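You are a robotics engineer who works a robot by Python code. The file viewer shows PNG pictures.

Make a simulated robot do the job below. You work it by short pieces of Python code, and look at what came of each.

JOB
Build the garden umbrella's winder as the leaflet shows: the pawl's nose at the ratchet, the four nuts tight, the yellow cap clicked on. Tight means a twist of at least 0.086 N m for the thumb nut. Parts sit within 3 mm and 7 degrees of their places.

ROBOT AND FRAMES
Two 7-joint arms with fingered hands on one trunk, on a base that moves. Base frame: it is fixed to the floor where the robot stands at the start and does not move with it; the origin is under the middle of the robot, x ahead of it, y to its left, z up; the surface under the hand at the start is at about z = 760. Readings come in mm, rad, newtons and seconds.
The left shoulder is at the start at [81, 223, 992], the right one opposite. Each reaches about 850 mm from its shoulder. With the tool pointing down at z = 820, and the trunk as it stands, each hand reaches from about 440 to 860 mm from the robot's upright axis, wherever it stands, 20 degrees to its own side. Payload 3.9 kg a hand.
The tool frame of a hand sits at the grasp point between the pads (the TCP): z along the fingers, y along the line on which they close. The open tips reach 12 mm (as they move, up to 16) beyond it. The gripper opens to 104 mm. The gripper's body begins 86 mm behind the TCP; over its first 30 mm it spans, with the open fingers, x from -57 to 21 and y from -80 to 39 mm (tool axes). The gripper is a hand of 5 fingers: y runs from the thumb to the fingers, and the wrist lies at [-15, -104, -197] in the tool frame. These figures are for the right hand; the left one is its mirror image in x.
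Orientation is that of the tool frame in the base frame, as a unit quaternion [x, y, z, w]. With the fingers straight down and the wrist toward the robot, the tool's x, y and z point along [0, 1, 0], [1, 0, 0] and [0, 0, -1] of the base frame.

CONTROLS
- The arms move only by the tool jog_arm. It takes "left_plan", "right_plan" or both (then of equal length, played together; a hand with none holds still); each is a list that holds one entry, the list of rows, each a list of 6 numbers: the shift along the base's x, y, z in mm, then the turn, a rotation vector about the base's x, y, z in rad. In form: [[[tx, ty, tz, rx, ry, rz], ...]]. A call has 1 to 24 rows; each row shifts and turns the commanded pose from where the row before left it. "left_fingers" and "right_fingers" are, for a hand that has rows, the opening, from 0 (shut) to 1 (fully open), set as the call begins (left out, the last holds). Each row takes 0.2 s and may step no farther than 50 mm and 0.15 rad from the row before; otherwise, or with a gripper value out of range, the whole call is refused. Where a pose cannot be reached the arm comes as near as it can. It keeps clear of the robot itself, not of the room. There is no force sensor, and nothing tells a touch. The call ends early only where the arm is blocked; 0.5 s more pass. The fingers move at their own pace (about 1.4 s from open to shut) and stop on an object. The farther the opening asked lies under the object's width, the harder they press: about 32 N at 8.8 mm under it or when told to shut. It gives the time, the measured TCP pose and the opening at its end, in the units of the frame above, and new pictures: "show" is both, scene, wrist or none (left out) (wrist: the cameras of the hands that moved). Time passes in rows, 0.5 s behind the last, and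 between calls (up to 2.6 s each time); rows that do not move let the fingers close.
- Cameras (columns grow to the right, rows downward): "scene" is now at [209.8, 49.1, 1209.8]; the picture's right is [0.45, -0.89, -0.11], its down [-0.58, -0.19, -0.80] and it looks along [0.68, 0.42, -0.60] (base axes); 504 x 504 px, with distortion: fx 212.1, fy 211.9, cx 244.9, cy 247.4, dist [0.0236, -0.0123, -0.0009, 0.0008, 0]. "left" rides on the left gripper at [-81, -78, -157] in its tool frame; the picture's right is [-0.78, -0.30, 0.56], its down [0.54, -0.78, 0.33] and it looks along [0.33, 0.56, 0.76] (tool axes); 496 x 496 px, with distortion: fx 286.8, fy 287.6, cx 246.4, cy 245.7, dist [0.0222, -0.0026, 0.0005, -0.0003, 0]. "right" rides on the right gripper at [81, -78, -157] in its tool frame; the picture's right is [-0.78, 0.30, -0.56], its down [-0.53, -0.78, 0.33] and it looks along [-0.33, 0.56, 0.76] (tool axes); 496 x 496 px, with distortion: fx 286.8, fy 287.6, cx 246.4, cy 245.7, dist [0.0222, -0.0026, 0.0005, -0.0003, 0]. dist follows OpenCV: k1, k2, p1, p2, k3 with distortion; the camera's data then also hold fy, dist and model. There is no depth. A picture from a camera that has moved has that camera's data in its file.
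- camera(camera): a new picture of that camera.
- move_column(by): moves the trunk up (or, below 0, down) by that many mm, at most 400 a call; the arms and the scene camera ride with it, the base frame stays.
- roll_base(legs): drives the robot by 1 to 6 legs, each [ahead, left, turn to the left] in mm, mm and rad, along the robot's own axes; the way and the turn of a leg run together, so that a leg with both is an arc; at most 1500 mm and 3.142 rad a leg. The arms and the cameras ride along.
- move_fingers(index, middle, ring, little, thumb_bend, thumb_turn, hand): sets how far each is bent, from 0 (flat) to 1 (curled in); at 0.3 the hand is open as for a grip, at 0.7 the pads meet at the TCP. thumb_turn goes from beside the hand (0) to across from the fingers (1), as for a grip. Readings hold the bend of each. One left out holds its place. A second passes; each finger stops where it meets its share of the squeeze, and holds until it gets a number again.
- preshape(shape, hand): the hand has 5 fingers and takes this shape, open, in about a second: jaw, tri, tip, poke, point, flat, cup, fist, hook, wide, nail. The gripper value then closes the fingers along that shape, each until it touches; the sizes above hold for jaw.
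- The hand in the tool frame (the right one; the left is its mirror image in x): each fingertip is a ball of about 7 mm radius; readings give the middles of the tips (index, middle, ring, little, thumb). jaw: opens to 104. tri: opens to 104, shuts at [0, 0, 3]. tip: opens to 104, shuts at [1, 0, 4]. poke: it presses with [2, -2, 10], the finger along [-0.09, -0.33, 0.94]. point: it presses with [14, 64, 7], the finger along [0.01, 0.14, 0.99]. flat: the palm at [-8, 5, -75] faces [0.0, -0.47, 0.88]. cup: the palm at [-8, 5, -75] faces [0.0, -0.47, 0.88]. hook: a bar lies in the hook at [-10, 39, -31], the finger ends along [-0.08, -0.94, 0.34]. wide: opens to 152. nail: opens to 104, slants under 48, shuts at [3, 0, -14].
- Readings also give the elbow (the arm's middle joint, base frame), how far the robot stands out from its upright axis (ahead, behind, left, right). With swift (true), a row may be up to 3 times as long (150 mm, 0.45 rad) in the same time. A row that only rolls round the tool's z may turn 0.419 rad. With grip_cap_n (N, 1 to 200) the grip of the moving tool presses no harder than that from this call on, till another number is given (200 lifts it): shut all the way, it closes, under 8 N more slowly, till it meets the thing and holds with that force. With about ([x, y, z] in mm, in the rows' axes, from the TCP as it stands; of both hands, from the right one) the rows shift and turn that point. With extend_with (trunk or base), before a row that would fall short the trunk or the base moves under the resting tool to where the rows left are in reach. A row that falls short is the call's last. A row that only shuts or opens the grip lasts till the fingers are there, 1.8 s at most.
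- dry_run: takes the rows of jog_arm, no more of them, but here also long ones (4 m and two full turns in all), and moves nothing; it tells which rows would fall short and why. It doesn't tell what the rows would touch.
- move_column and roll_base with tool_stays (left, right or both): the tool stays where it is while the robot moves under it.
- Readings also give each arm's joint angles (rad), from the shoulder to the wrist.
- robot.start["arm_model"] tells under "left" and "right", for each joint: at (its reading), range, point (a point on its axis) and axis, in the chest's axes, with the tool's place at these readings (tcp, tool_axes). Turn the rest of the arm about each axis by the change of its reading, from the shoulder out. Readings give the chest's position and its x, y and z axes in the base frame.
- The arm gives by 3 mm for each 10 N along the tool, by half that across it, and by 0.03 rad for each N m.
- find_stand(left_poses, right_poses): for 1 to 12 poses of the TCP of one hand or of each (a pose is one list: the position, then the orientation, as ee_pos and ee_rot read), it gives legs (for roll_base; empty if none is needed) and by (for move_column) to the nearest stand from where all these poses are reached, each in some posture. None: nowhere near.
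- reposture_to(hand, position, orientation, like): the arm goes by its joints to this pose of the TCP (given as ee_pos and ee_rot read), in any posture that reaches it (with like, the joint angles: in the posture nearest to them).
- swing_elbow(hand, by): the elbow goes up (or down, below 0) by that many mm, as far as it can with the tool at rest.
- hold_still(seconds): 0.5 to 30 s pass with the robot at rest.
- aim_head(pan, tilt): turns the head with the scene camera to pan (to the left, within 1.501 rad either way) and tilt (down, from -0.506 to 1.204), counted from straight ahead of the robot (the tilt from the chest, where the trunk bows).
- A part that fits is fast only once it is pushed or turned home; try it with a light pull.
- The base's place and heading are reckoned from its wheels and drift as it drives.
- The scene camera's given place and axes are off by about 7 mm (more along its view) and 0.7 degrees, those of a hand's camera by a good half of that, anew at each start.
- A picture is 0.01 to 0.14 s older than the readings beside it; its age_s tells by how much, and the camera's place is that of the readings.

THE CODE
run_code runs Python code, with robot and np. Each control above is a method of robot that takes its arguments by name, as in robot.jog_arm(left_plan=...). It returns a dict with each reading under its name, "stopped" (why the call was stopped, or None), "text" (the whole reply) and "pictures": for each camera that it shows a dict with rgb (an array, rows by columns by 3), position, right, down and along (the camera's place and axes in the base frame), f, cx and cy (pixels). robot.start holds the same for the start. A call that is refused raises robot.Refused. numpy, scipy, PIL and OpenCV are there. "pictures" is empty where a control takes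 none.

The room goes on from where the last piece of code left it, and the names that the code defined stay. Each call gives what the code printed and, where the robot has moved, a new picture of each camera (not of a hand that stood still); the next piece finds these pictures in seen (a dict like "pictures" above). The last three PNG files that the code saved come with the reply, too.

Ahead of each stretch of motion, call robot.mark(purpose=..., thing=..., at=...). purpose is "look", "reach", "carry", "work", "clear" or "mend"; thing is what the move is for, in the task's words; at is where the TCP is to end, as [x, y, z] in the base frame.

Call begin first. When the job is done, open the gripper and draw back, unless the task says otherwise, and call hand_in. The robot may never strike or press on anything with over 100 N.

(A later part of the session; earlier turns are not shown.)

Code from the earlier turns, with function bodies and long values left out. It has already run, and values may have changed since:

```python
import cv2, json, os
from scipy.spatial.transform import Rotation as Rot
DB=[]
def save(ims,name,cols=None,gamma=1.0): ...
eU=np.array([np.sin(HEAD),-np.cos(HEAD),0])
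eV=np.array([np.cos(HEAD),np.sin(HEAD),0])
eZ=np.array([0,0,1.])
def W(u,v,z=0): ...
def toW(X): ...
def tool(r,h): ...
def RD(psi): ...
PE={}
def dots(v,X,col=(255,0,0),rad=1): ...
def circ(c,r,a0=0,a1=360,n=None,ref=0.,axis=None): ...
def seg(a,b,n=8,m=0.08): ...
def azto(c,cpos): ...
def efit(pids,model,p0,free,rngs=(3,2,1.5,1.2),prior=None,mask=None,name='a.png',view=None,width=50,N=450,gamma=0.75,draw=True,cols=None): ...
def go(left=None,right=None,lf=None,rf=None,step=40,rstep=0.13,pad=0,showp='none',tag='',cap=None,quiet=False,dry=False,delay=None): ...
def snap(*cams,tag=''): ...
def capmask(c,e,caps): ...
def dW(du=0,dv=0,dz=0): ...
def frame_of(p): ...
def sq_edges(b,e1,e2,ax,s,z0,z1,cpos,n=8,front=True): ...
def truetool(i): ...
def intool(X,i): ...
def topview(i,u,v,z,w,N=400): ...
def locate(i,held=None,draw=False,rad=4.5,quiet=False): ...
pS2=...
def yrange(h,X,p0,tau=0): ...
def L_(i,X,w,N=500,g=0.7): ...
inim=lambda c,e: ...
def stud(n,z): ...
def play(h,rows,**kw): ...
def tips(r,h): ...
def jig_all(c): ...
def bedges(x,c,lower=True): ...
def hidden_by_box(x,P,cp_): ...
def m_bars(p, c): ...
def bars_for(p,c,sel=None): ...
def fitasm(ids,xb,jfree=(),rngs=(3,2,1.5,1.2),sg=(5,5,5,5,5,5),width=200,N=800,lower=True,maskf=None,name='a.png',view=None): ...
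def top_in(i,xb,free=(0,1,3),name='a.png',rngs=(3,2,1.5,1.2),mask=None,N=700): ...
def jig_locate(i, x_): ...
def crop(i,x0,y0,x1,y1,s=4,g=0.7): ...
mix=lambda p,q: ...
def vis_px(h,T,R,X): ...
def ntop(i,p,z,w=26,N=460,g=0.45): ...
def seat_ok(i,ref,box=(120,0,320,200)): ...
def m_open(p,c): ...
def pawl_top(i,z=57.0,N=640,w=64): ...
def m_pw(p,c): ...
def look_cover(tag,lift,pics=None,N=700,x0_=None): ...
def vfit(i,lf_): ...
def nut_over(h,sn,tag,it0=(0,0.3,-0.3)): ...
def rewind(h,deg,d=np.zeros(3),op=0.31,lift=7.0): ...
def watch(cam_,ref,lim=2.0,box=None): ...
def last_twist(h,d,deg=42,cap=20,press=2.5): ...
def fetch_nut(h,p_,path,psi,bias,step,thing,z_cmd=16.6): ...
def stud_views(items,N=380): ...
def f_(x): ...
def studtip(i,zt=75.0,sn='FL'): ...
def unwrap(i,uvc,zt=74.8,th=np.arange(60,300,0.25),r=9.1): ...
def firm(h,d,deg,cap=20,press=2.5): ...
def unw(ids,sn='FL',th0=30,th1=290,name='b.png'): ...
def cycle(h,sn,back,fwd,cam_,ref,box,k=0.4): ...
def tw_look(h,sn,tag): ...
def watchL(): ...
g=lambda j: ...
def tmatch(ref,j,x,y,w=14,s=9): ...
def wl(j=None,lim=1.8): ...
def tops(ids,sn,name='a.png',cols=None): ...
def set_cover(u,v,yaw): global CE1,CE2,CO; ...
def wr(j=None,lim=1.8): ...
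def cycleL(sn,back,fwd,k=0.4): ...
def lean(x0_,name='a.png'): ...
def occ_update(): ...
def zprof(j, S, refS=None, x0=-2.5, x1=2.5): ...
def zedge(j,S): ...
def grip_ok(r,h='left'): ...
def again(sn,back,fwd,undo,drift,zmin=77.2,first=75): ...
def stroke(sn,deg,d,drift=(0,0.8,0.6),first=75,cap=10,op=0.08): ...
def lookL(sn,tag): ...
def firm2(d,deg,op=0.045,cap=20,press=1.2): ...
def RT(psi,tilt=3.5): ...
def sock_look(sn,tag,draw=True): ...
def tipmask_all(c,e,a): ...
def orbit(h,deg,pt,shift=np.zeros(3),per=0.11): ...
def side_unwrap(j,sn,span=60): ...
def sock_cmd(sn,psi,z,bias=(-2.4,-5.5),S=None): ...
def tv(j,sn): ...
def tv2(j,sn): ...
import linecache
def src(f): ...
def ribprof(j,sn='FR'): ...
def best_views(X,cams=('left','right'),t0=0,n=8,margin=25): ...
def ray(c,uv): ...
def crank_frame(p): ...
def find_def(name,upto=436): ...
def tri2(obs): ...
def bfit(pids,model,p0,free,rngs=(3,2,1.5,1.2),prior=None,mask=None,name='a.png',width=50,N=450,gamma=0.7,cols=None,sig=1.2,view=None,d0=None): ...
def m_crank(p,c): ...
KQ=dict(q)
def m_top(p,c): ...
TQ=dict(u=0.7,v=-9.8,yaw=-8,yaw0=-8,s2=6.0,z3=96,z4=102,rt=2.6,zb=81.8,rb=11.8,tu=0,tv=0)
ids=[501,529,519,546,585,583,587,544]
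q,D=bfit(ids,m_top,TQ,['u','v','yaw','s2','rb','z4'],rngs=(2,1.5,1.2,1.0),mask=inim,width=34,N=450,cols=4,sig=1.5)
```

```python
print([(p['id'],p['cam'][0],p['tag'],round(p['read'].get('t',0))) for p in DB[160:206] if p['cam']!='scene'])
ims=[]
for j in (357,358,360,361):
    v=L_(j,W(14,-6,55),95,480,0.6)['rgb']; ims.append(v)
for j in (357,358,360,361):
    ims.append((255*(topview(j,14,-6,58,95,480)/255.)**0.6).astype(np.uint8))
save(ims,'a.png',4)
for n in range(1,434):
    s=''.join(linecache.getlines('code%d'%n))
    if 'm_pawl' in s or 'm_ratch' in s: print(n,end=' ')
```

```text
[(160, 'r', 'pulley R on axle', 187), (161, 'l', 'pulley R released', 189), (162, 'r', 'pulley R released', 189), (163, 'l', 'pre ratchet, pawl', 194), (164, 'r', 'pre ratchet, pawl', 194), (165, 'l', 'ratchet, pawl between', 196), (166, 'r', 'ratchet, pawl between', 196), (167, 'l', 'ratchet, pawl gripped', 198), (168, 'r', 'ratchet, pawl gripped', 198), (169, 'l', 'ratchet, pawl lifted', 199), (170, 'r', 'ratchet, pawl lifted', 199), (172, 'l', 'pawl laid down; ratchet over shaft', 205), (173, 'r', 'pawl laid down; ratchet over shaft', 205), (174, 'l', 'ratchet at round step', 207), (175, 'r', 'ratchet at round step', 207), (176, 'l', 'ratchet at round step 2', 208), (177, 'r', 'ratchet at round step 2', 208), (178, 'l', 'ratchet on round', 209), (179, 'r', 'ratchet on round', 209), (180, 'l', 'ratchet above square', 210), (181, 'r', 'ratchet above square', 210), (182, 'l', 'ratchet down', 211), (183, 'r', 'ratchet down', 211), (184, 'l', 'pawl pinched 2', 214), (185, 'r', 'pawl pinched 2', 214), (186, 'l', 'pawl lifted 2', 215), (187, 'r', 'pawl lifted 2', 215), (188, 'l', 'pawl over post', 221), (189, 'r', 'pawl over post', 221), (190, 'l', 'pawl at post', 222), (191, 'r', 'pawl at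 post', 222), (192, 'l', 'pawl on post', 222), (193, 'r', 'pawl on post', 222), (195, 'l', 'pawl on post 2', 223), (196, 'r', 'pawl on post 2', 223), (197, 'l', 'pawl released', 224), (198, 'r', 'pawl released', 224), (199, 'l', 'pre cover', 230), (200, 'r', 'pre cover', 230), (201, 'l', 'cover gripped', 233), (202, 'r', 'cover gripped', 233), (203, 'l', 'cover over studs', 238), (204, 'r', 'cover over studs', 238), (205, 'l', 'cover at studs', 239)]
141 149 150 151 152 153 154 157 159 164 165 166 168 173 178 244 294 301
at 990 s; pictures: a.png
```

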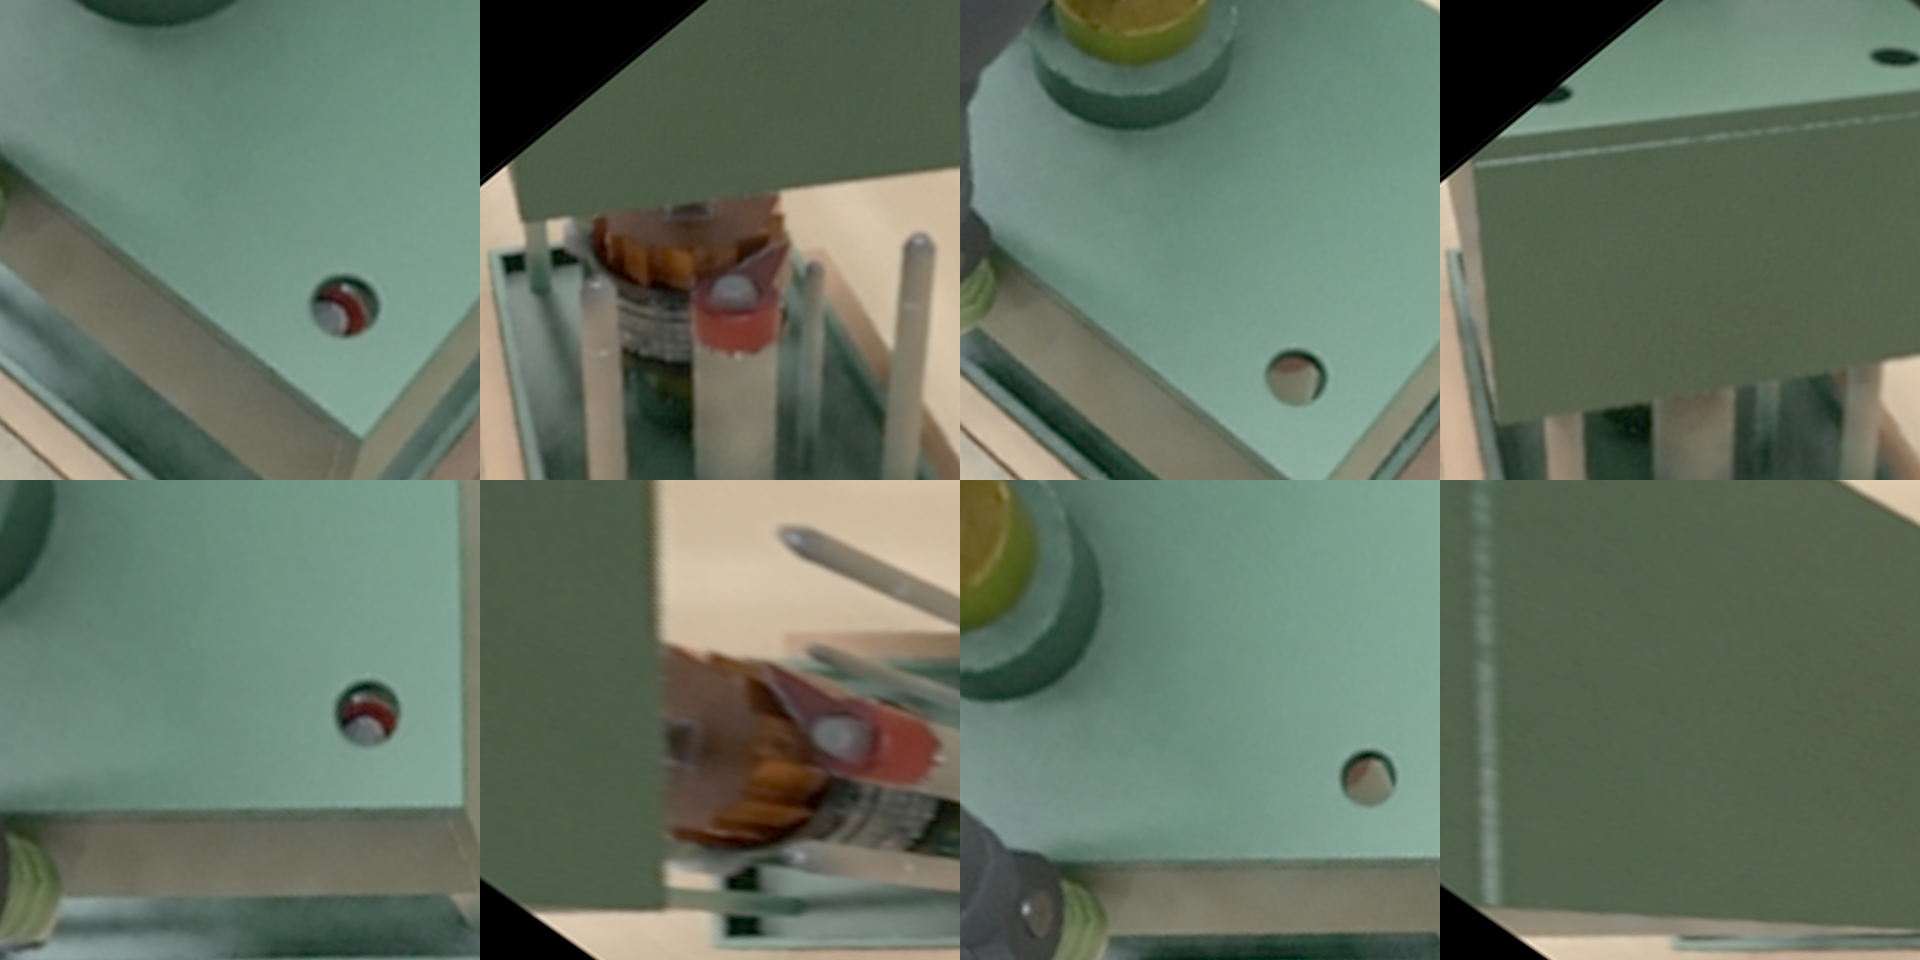

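```python
ims=[]
for j in (197,198,199,200):
    ims.append((255*(topview(j,14,-6,58,80,480)/255.)**0.6).astype(np.uint8))
for j in (197,198,199,200):
    ims.append(L_(j,W(14,-6,65),80,480,0.6)['rgb'])
save(ims,'a.png',4)
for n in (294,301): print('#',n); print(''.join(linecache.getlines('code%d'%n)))
bs=best_views(W(0.7,-9.8,92),t0=258,n=900,margin=15)
bs=sorted([b_ for b_ in bs if b_[0]<215],key=lambda b_:b_[1]); print([(b_[1],b_[0],b_[3],b_[4]) for b_ in bs])
```

```text
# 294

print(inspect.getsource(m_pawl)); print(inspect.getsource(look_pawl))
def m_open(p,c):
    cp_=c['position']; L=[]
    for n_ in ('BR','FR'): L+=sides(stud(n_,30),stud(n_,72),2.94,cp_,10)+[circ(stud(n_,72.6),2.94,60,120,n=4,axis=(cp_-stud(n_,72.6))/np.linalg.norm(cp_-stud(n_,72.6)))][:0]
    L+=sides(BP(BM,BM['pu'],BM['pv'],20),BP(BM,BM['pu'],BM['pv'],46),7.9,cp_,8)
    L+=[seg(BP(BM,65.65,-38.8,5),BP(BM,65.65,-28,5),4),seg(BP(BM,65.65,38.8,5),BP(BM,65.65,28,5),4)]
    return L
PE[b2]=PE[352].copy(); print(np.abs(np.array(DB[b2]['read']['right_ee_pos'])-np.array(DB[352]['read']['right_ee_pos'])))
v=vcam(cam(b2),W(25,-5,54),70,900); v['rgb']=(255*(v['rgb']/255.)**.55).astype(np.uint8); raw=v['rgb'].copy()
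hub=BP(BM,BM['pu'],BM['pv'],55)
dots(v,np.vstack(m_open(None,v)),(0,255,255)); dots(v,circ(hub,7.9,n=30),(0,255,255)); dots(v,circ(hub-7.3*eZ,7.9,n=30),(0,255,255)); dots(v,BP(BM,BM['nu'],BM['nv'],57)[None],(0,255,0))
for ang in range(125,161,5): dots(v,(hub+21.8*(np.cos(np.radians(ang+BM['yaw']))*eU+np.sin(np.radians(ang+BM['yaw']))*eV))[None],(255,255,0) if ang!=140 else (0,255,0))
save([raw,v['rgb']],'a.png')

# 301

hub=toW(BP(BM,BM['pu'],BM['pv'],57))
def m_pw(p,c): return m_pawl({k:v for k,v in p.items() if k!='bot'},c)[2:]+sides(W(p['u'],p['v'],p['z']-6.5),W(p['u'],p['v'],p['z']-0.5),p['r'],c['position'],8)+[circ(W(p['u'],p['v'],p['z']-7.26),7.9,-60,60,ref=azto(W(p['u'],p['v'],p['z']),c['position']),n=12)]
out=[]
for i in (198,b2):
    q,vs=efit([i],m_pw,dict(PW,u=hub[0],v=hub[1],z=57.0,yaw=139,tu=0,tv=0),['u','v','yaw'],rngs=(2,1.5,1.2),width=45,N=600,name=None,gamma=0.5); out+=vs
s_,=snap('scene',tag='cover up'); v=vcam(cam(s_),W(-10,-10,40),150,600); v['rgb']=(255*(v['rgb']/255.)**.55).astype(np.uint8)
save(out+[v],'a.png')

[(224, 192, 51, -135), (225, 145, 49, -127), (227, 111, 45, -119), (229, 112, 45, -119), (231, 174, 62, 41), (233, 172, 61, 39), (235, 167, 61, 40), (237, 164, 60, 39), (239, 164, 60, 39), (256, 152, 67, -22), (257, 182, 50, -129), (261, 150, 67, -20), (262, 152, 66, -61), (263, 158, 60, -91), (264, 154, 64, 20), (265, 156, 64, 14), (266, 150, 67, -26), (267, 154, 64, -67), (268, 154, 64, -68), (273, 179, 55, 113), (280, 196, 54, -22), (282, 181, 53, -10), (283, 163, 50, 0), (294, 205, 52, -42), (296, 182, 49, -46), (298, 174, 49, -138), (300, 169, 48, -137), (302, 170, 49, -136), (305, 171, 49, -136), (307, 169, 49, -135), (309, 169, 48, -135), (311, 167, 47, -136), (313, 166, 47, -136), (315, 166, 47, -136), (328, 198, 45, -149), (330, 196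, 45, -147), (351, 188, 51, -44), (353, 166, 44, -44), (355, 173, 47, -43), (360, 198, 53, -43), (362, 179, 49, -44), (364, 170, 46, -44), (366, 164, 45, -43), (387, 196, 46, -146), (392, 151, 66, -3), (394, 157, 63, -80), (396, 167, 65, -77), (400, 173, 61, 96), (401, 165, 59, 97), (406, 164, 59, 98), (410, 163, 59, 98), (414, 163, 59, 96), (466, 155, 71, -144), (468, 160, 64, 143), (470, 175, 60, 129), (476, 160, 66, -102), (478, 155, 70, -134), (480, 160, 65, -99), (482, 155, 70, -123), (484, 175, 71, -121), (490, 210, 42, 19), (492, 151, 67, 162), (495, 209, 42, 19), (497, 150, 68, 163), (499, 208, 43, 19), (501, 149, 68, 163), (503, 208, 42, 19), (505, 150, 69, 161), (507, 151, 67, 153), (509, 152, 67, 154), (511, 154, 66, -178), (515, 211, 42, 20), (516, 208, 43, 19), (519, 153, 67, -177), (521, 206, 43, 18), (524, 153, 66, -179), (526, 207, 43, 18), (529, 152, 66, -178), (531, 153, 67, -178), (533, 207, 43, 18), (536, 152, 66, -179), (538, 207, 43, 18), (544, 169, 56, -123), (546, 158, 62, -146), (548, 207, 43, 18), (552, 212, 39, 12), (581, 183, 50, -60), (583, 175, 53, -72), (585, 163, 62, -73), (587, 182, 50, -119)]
at 990 s; pictures: a.png
```

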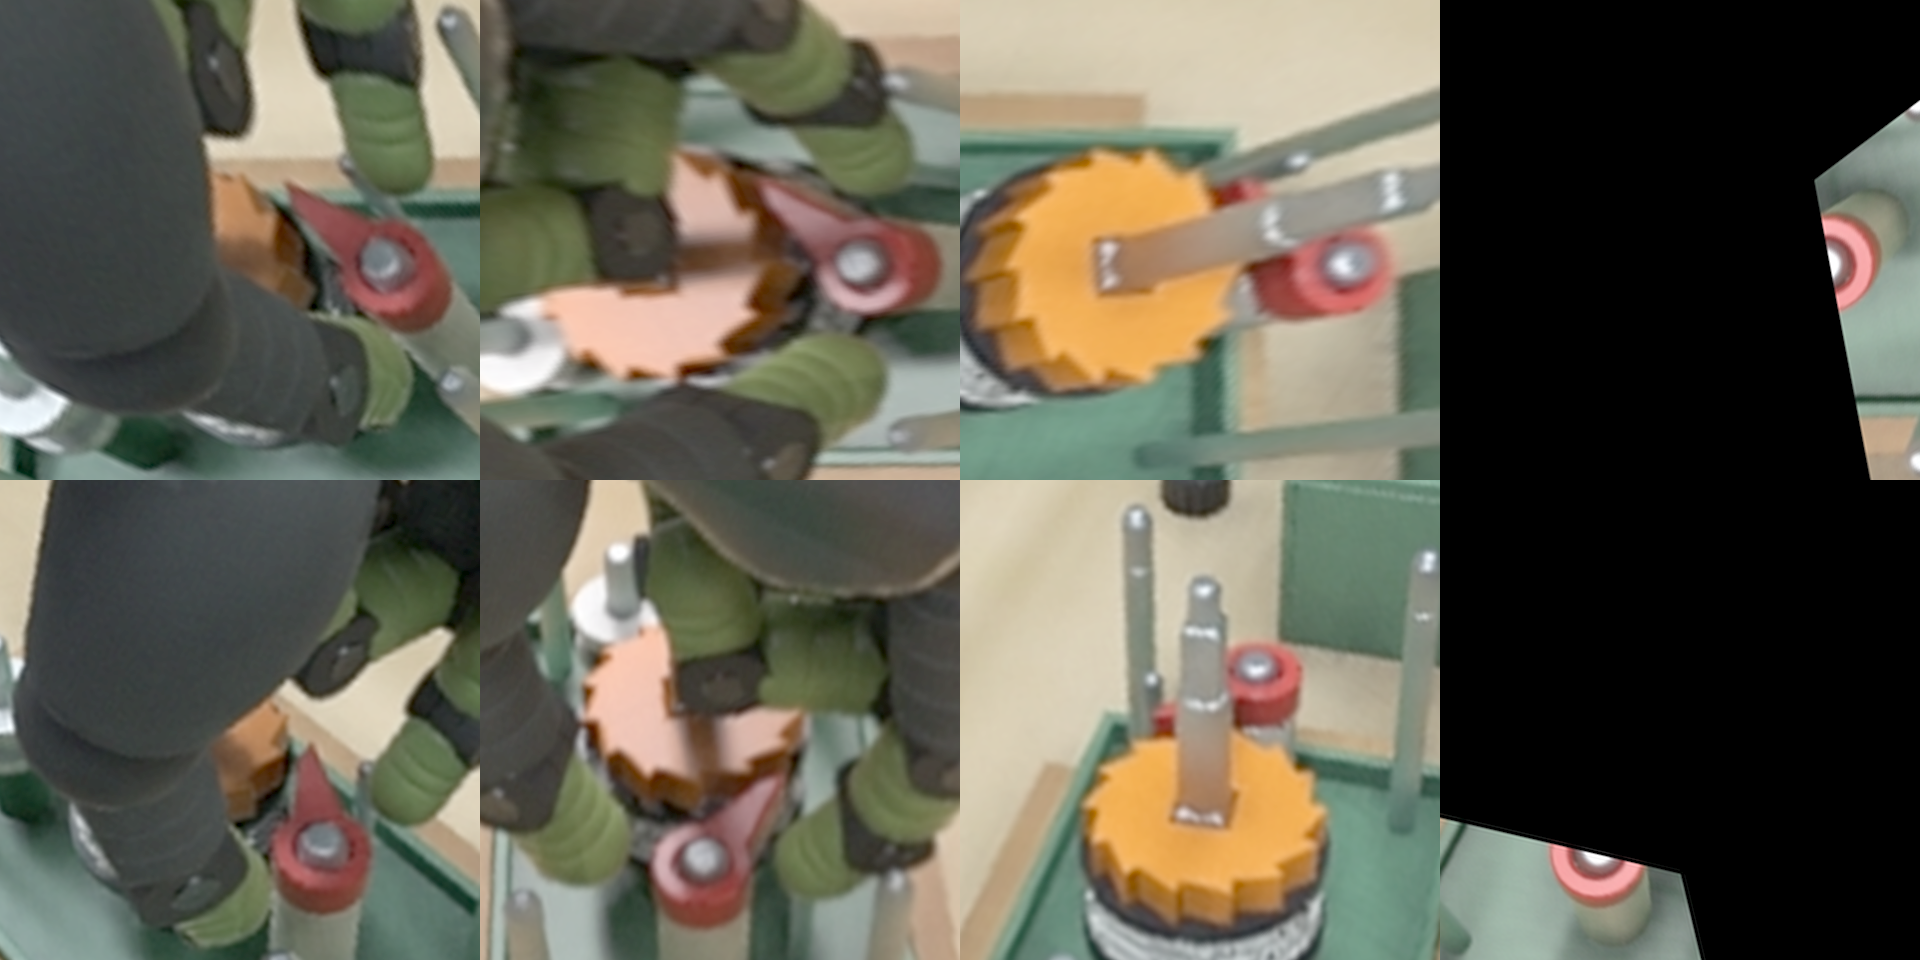

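```python
def sqtop(j,z=96,w=20,N=380):
    if j not in PE: 
        try: locate(j,quiet=True)
        except Exception: pass
    im=(255*(topview(j,0.5,-9.7,z,w,N)/255.)**0.8).astype(np.uint8).copy()
    cv2.putText(im,'%d t%d'%(j,DB[j]['read']['t']),(5,25),0,0.8,(255,0,0),2); return im
save([sqtop(j) for j in (239,256,264,268,313,351,366,392,396,401,414,466,478,484,492,501,519,546,585,583)],'a.png',5)
```

```text
at 990 s; pictures: a.png
```

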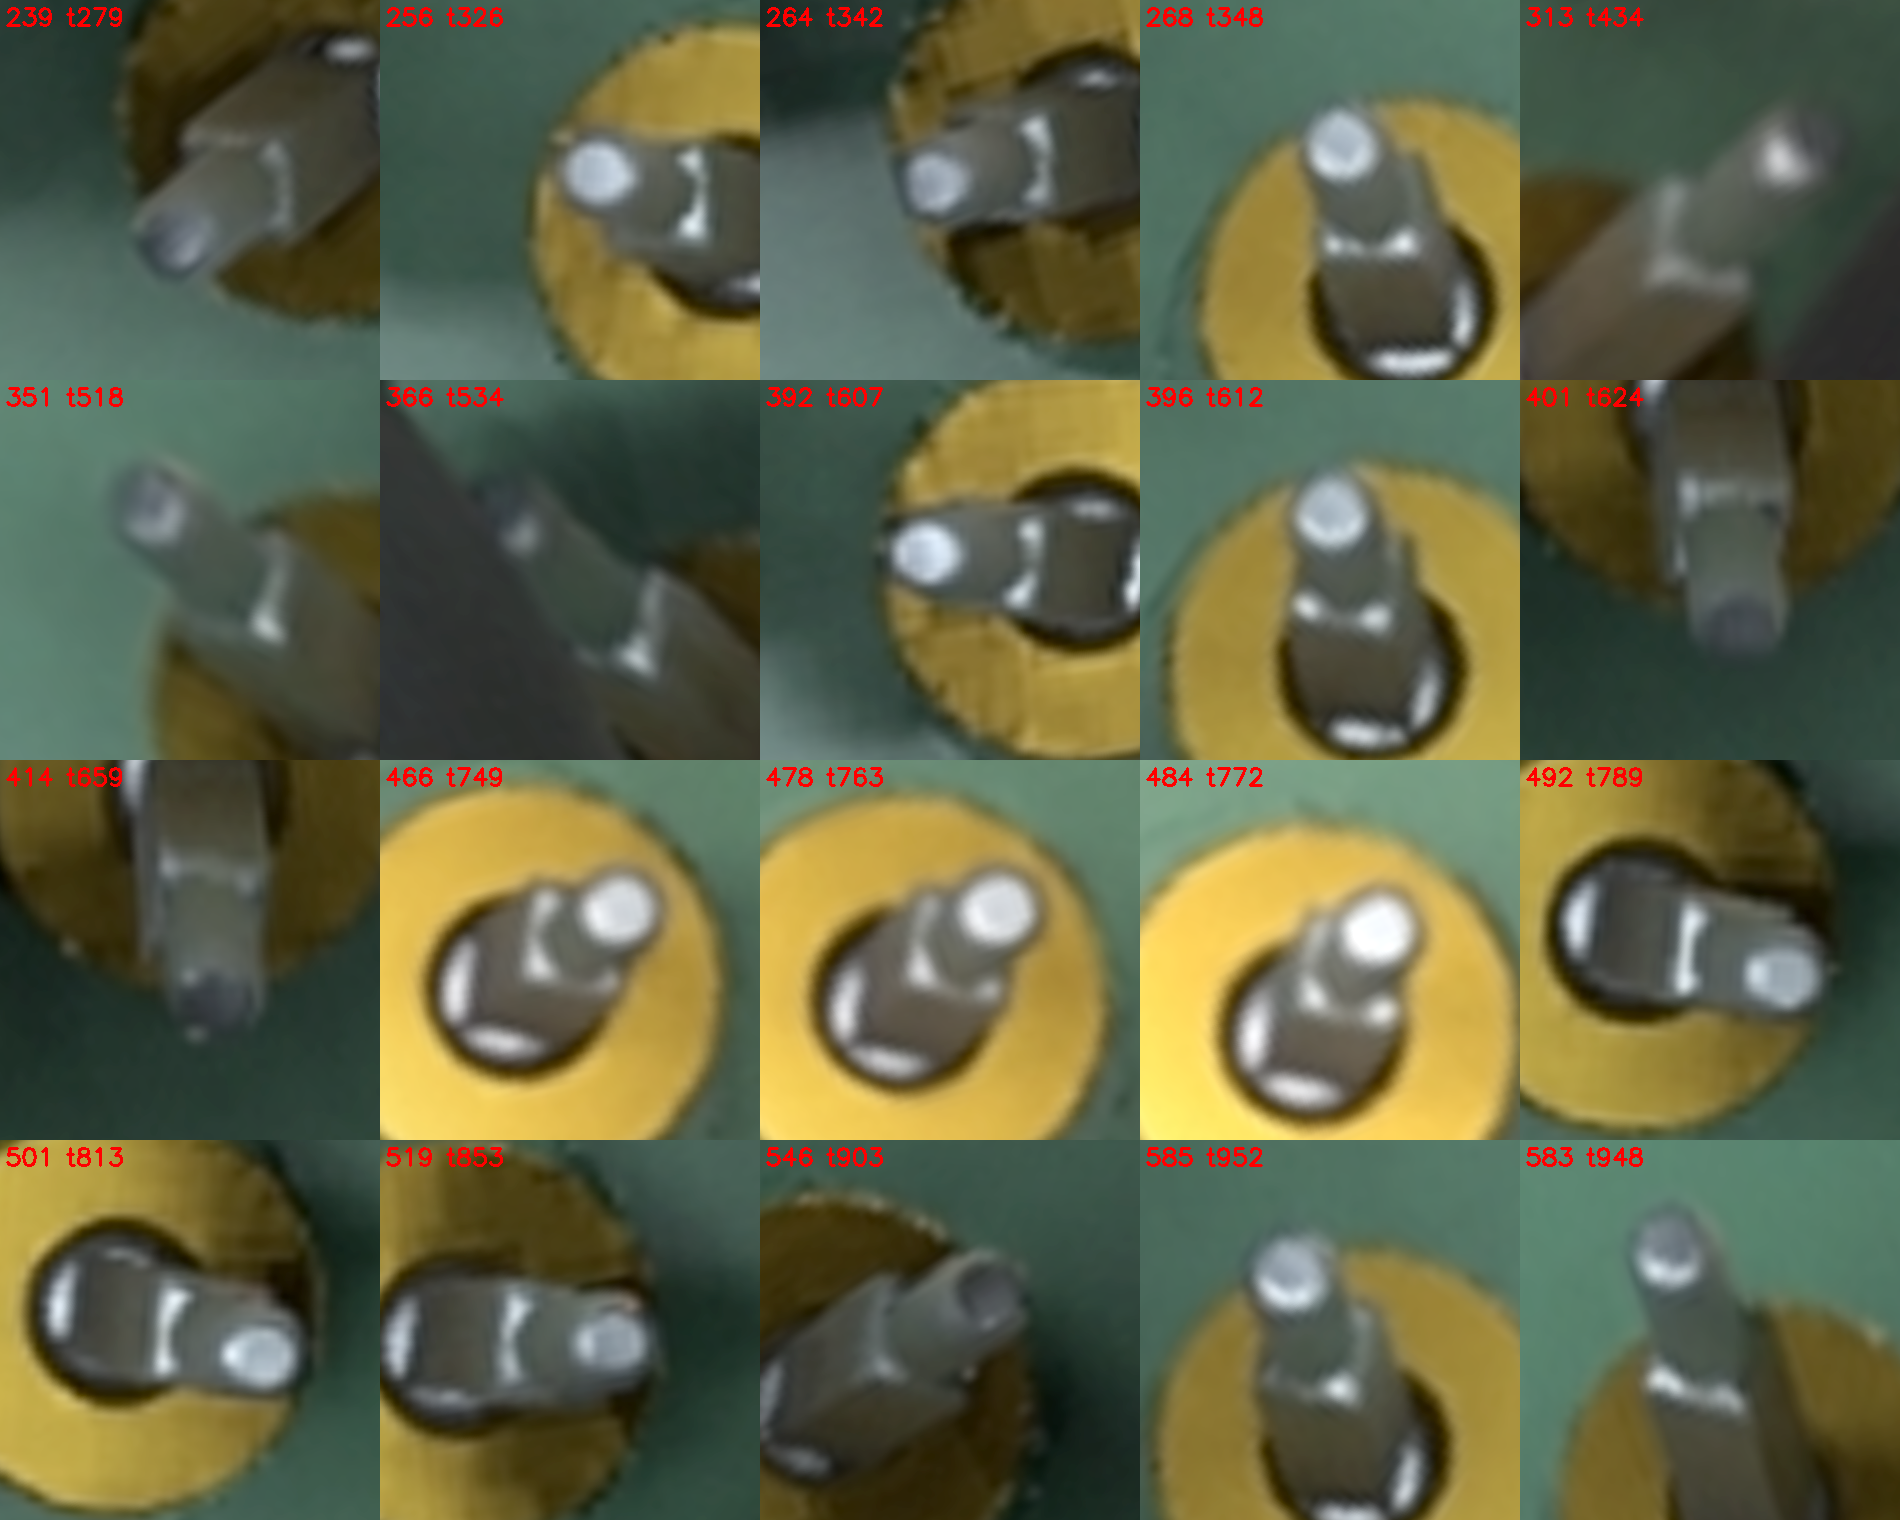

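```python
robot.mark(purpose='clear',thing='front right thumb nut',at=[float(x) for x in W(57,-38,93)])
r=play('left',[list(dW(1.2,1.0,13)/3)+[0,0,0]]*3+[list(dW(0.3,0.3,10))+[0,0,0]])
wr(lim=3)
KN=W(-96.2,-75.7,0); BI=dW(-2.8,-6.0,-2.5)
Rg=RD(55); tg=KN-Rg@np.array([2.3,0,0]); tg[2]=W(0,0,33)[2]
robot.mark(purpose='reach',thing='crank',at=[float(x) for x in tg])
r=go(left=[(W(38,-60,112)-BI,RD(-18)),(W(-50,-80,106)-BI,RD(30)),(tg+dW(0,0,30)-BI,Rg),(tg-BI,Rg)],step=[20,26,18,10],rstep=0.14,lf=0.37,cap=10)
a,=snap('left',tag='knob between')
```

```text
left t 992.3 psi -37.6 err [-2.3 -8.7 -3.1] rot [-2.  9. -5.] tips [[-5.4, 5.6, 3.2], [10.1, 5.1, 2.9], [-2.2, -10.2, 3.8]] None
pic 613 right watch
  winder px [0. 0.] [-0.75  0.5 ] [0.  0.5] ref [-0.75  1.  ]
left t 996.5 W [-95.7 -74.8  32. ] psi 55.0 tilt 0.6 w 39.0 q [2.161, 0.312, -1.944, 1.862, 1.403, -1.723, 2.449] stopped None
   err(meas-cmd) uvz [-3.6 -7.  -3.5] rot mrad [-10.   0.   1.] tips [[-8.4, 26.2, 3.5], [8.6, 25.7, 3.2], [-0.2, -27.1, 3.5]]
pic 614 left knob between
at 997 s; pictures: scene, left
```

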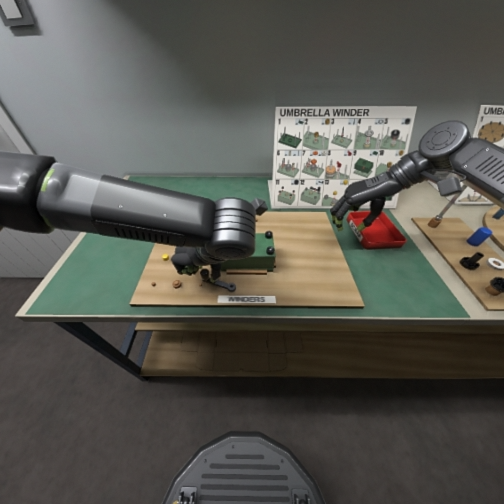

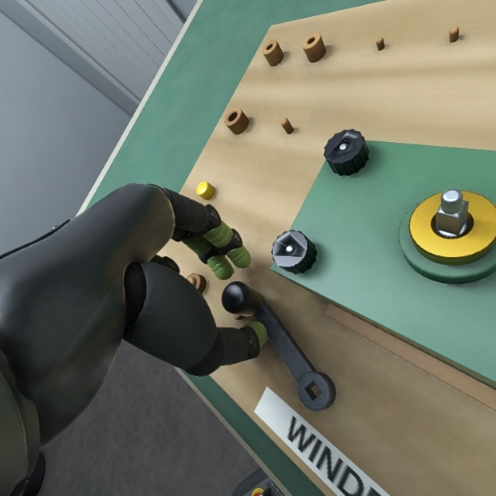

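```python
locate(a)
def kmask(a):
    def m(c,e):
        tp=tips(c['read'],'left'); T,R=tool(c['read'],'left')
        caps=[(tp[4],tp[4]+R@[0,-14,-18],8.5),(tp[4]+R@[0,-14,-18],tp[4]+R@[0,-25,-50],13),(tp[0],tp[0]+R@[0,12,-14],7.5)]
        return capmask(c,e,caps)*((e.min(1)>3)&(e.max(1)<492))
    return m
q,vs=efit([a],m_crank,dict(KQ,pitch=0),['u','v','yaw'],rngs=(3,2,1.5,1.2),mask=kmask(a),width=100,N=640,gamma=0.55,name=None)
o,e1,e2,ax=crank_frame(q); print('knob top in tool',intool(o+e1*q['L']+ax*q['zk'],a).round(1),'hub',intool(o,a).round(1),'true',toW(truetool(a)[0]).round(1))
KG=dict(q)
t,vt=efit([a],m_top,dict(TQ,u=0.3,v=-9.7,yaw=-10,yaw0=-10,rb=11.6,z4=101.5),['u','v','yaw'],rngs=(3,2,1.5,1.2),width=34,N=640,name=None)
im=sqtop(a,96,22,640)
save([vs[0]['rgb'],vt[0]['rgb'],im],'a.png')
save([tv(a,'FL'),tv(a,'BL'),tv(585,'FR'),cv2.resize(L_(613,stud('FR',70),30,500,0.4)['rgb'],(480,480))],'b.png')
```

```text
locate 614 left [ 1.4  2.4 -0.   2.5  1.7 -4.3] n 100 score 0.55 med px 0.25
u=-33.71(0.04) v=-97.68(0.05) yaw=160.26(0.09) | med res px 0.19
knob top in tool [ 0.9 -2.4 -9.4] hub [-16.9 -66.4  27.3] true [-97.9 -73.1  32. ]
u=0.60(0.02) v=-9.44(0.03) yaw=-1.08(1.05) | med res px 0.14
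at 997 s; pictures: a.png, b.png
```

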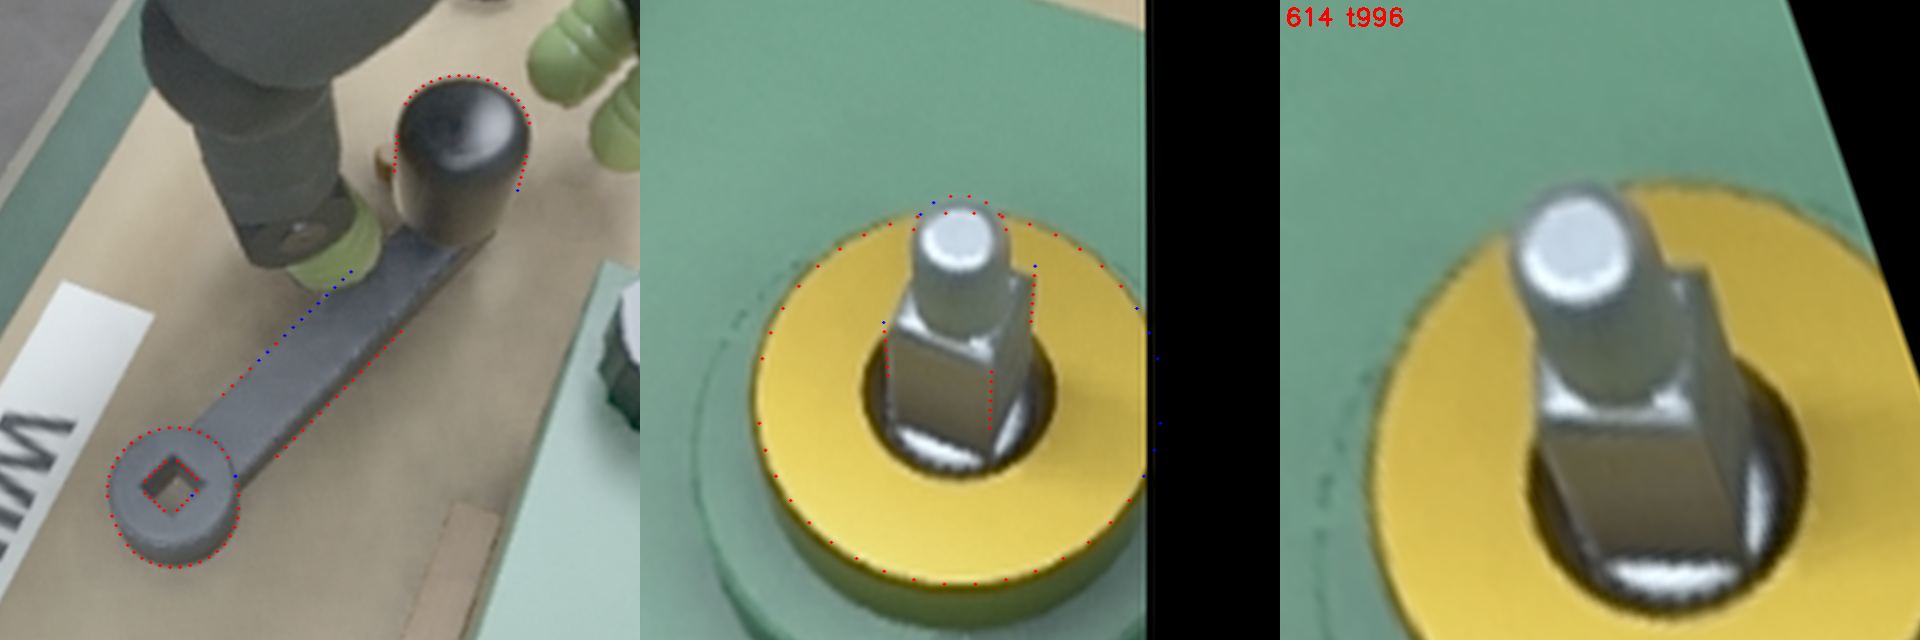

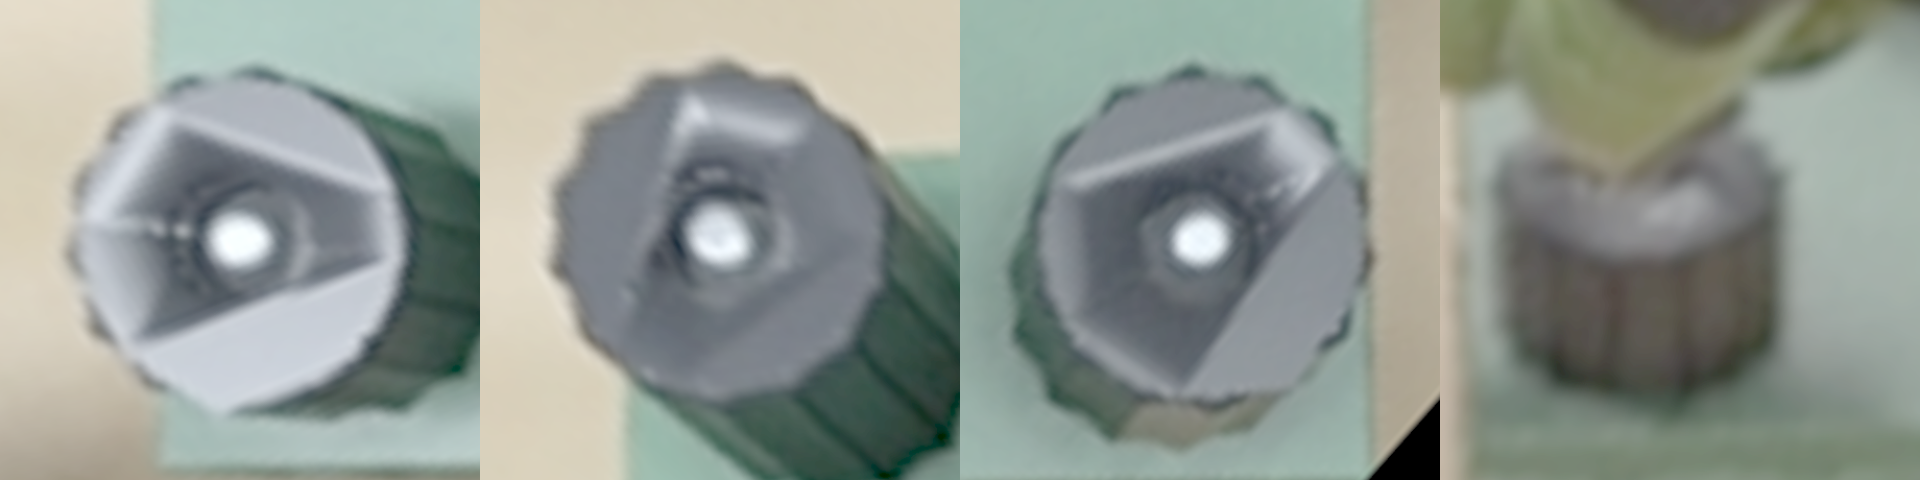

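```python
r=play('left',[list(dW(3.0,-0.3,0))+[0,0,0]])
r=play('left',[[0]*6]*5,left_fingers=0.0,grip_cap_n=10); print(r['left_gripper_width'])
a,=snap('left',tag='knob gripped'); locate(a)
q,vs=efit([a],m_crank,dict(KG),['u','v','yaw'],rngs=(3,2,1.5,1.2),mask=kmask(a),width=100,N=800,gamma=0.55,name='a.png')
o,e1,e2,ax=crank_frame(q); print('knob top in tool',intool(o+e1*q['L']+ax*q['zk'],a).round(1),'hub',intool(o,a).round(1),'true',toW(truetool(a)[0]).round(1))
```

```text
left t 997.1 psi 55.0 err [-2.3 -7.9 -3.5] rot [-10.   0.   1.] tips [[-8.4, 26.2, 3.5], [8.6, 25.7, 3.2], [-0.2, -27.1, 3.5]] None
left t 999.7 psi 55.0 err [-2.4 -7.9 -3.6] rot [-10.   0.   1.] tips [[-8.4, 8.4, 3.7], [8.9, 12.6, 3.3], [0.6, -16.9, 3.3]] None
12.4
pic 615 left knob gripped
locate 615 left [ 1.5  3.1  0.1  2.5  0.1 -4.4] n 111 score 0.52 med px 0.20
u=-33.05(0.14) v=-98.51(0.08) yaw=161.12(0.12) | med res px 0.11
knob top in tool [ 3.3 -0.3 -9.4] hub [-15.3 -64.1  27.3] true [-94.4 -74.   32. ]
at 1000 s; pictures: scene, left, a.png
```

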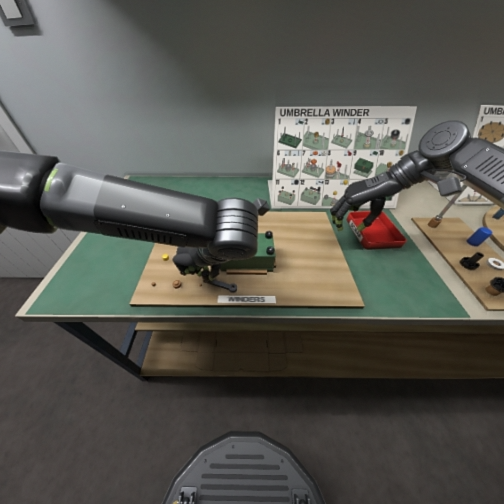

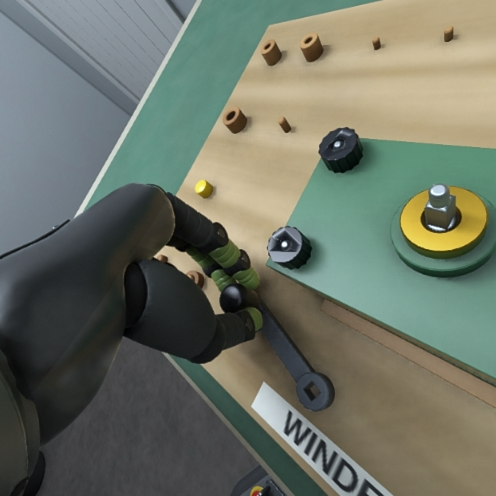

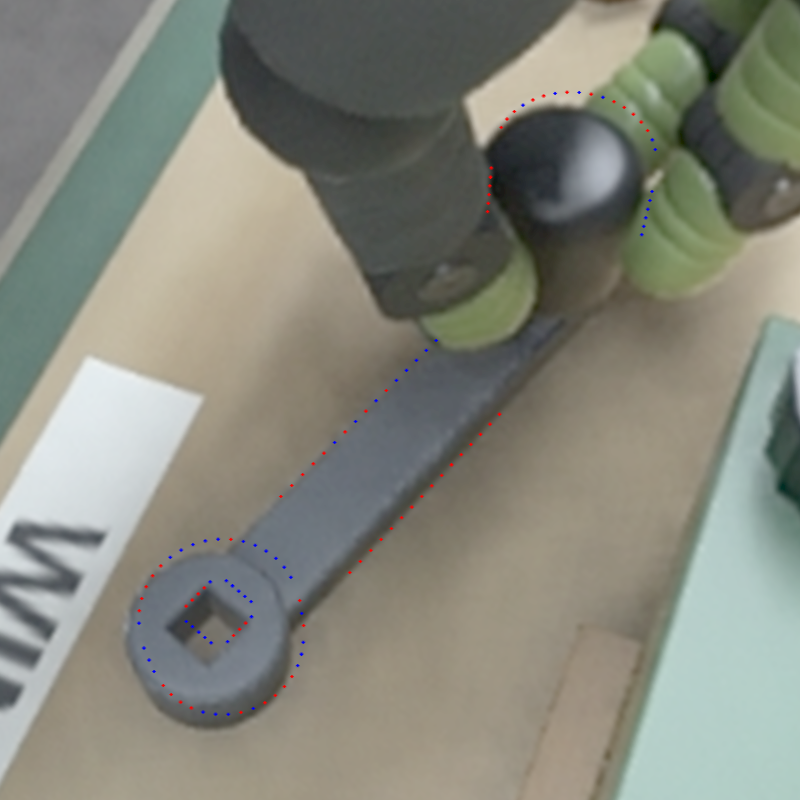

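```python
q,vs=efit([a],m_crank,dict(q,u=q['u']+1.0,v=q['v']-1.8),['u','v','yaw'],rngs=(3,2,1.5,1.2),mask=kmask(a),width=100,N=800,gamma=0.55,name=None)
KG=dict(q); aG=a; v0=vs[0]
def crank_in_tool(q,a):
    o,e1,e2,ax=crank_frame(q); T,R=truetool(a); return (o-T)@R,R.T@np.c_[e1,e2,ax]
def crank_world(it,a):
    T,R=truetool(a); o=toW(T+R@it[0]); M=np.c_[eU,eV,eZ].T@R@it[1]; y,p_,r_=Rot.from_matrix(M).as_euler('ZYX',degrees=True)
    return dict(KG,u=o[0],v=o[1],z=o[2],yaw=y,pitch=-p_,roll=r_)
KT=crank_in_tool(KG,aG); print(KT[0].round(1))
robot.mark(purpose='carry',thing='crank',at=[float(x) for x in W(67,-9,134)])
r=play('left',[list(dW(0,0,4))+[0,0,0],list(dW(0,-1,10))+[0,0,0],list(dW(0,-2,16))+[0,0,0]])
a,=snap('left',tag='crank lifted'); locate(a)
p0=crank_world(KT,a); print({k:round(float(p0[k]),1) for k in ('u','v','z','yaw','pitch','roll')})
q,vs=efit([a],m_crank,p0,[],mask=kmask(a),width=100,N=800,gamma=0.55,name=None)
save([v0,vs[0]],'a.png')
```

```text
u=-30.69(0.04) v=-99.21(0.05) yaw=161.18(0.09) | med res px 0.15
[-16.1 -66.4  27.4]
left t 1000.8 psi 55.0 err [-1.7 -6.9 -3.7] rot [-10.   0.   1.] tips [[-8.4, 8.4, 3.7], [8.9, 12.6, 3.3], [0.6, -16.9, 3.3]] None
pic 616 left crank lifted
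locate 616 left [ 1.4  3.6 -0.9  1.4 -1.9 -5.4] n 112 score 0.55 med px 0.16
{'u': -30.4, 'v': -101.4, 'z': 34.1, 'yaw': 161.1, 'pitch': -0.0, 'roll': -0.1}
at 1001 s; pictures: scene, left, a.png
```

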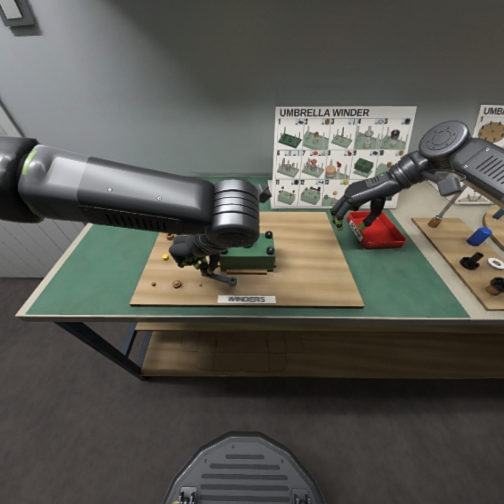

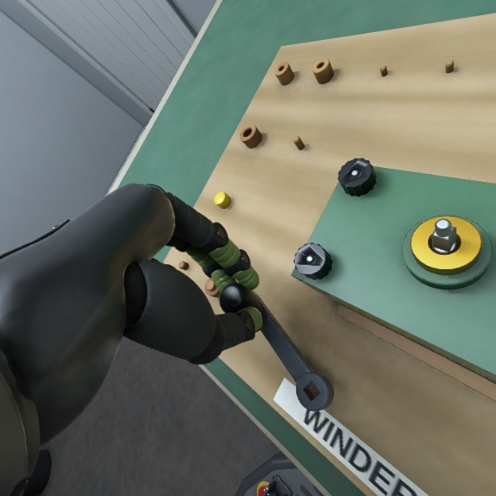

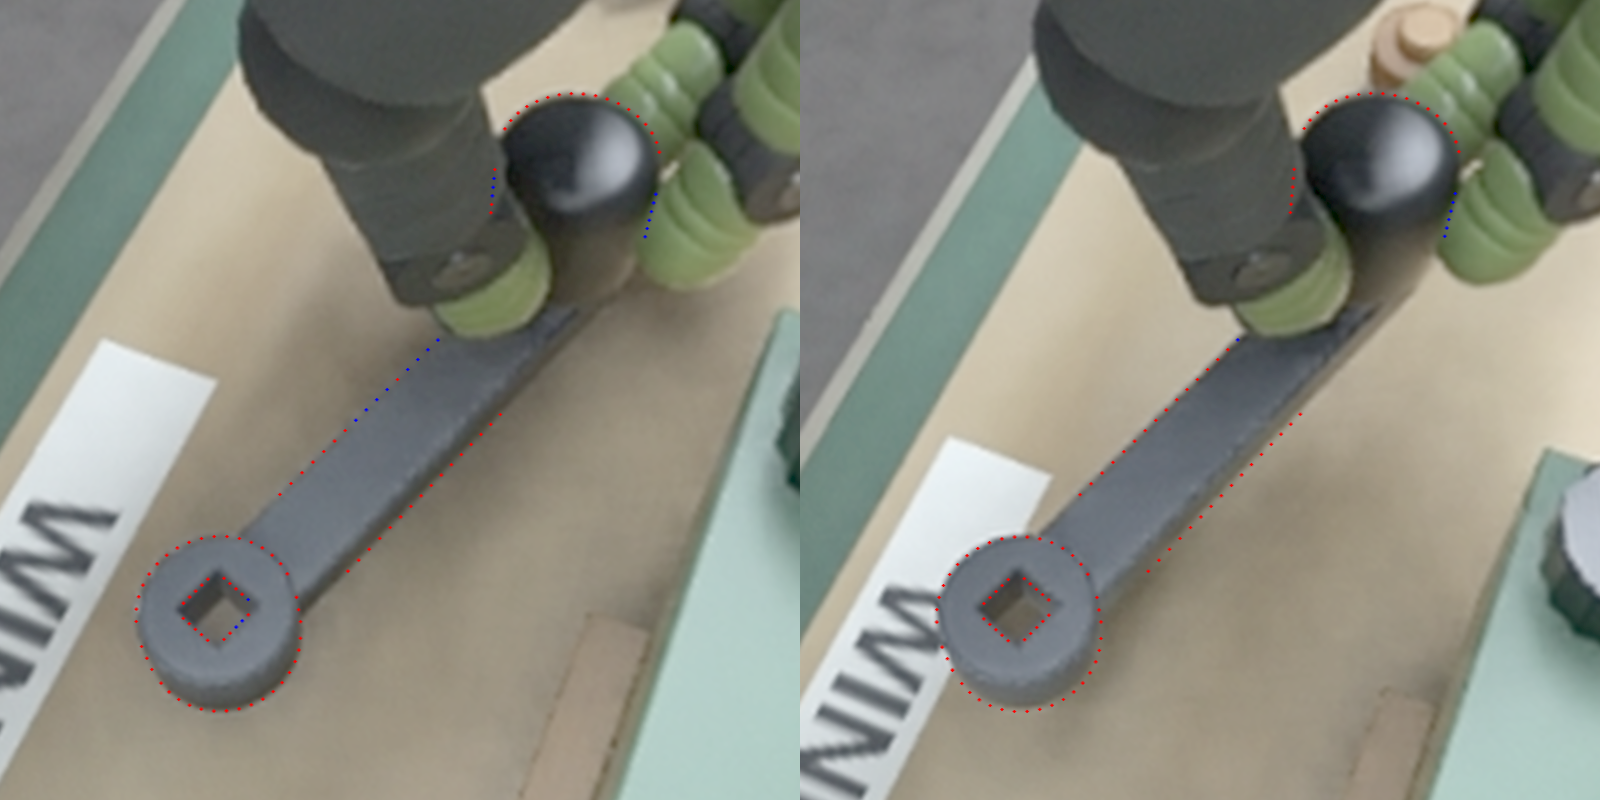

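```python
SH0=np.array([0.6,-9.5])
Rp=RD(55-161.1)
Tp=W(SH0[0],SH0[1],109)-Rp@KT[0]; print(toW(Tp).round(1))
BI=dW(-2.0,-5.5,-3.0)
pts=[(W(-88,-80,112)-BI,RD(38)),(W(-40,-65,138)-BI,RD(-15)),(W(40,-35,142)-BI,RD(-75)),(Tp-BI,Rp)]
go(left=pts,step=22,rstep=0.13,dry=True)
```

```text
[ 68.8 -12.5 136.4]
25 rows every row is in reach
left fingertips at the last pose, as now bent (base frame): [[562.0, 212.0, 900.0], [580.0, 206.0, 901.0], [598.0, 223.0, 969.0], [609.0, 223.0, 974.0], [572.0, 237.0, 902.0]]
at 1001 s; pictures: scene
```

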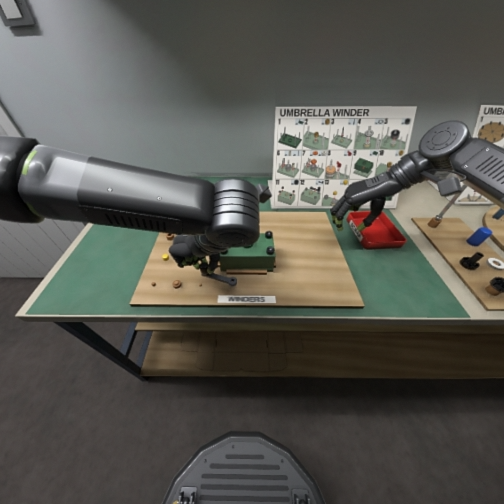

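```python
r=go(left=pts,step=22,rstep=0.14)
a,b=snap('left','right',tag='crank over shaft')
def crank_look(a,shaft=True,z=None):
    p0=crank_world(KT,a); o,e1,e2,ax=crank_frame(p0); T,R=truetool(a)
    caps=[((o-T)@R+R.T@ax*5,(o+e1*60-T)@R+R.T@ax*4,8.5),((o-T)@R+R.T@ax*2,(o-T)@R+R.T@ax*8,11.5),((o+e1*66-T)@R,(o+e1*66+ax*32-T)@R,11.5)]
    locate(a,('left',caps)); p0=crank_world(KT,a)
    print('pred',{k:round(float(p0[k]),1) for k in ('u','v','z','yaw','pitch','roll')})
    q,vs=efit([a],m_crank,dict(p0,parts='hsa'),['u','v','yaw'],rngs=(2,1.5,1.2),mask=kmask(a),width=100,N=800,gamma=0.55,name=None)
    return q,vs[0]
q,v0=crank_look(a)
v1=L_(a,W(0.6,-9.5,100),45,800,0.6); dots(v1,np.vstack(m_top(dict(TQ,u=0.6,v=-9.44,yaw=-1,yaw0=-1,rb=11.6,z4=101.5),v1)))
save([v0,v1],'a.png'); save([L_(b,W(30,-10,110),120,800,0.6)],'b.png')
```

```text
left t 1005.9 W [ 68.7 -13.7 136.6] psi -106.3 tilt 0.4 w 11.6 q [1.934, 0.112, -1.375, 0.969, 2.073, -1.44, -0.96] stopped None
   err(meas-cmd) uvz [-2.2 -6.8 -2.8] rot mrad [ 6.  2. -3.] tips [[-8.4, 8.4, 3.7], [8.7, 13.3, 4.3], [0.6, -16.9, 3.3]]
pic 617 left crank over shaft
pic 618 right crank over shaft
locate 617 left [ 0.8  2.3 -1.3  2.3 -3.  -2.1] n 155 score 0.65 med px 0.13
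pred {'u': -1.9, 'v': -9.2, 'z': 108.5, 'yaw': -0.0, 'pitch': -0.0, 'roll': 0.2}
u=-1.55(0.10) v=-8.69(0.07) yaw=-0.25(0.18) | med res px 0.21
at 1006 s; pictures: scene, left, a.png, b.png
```

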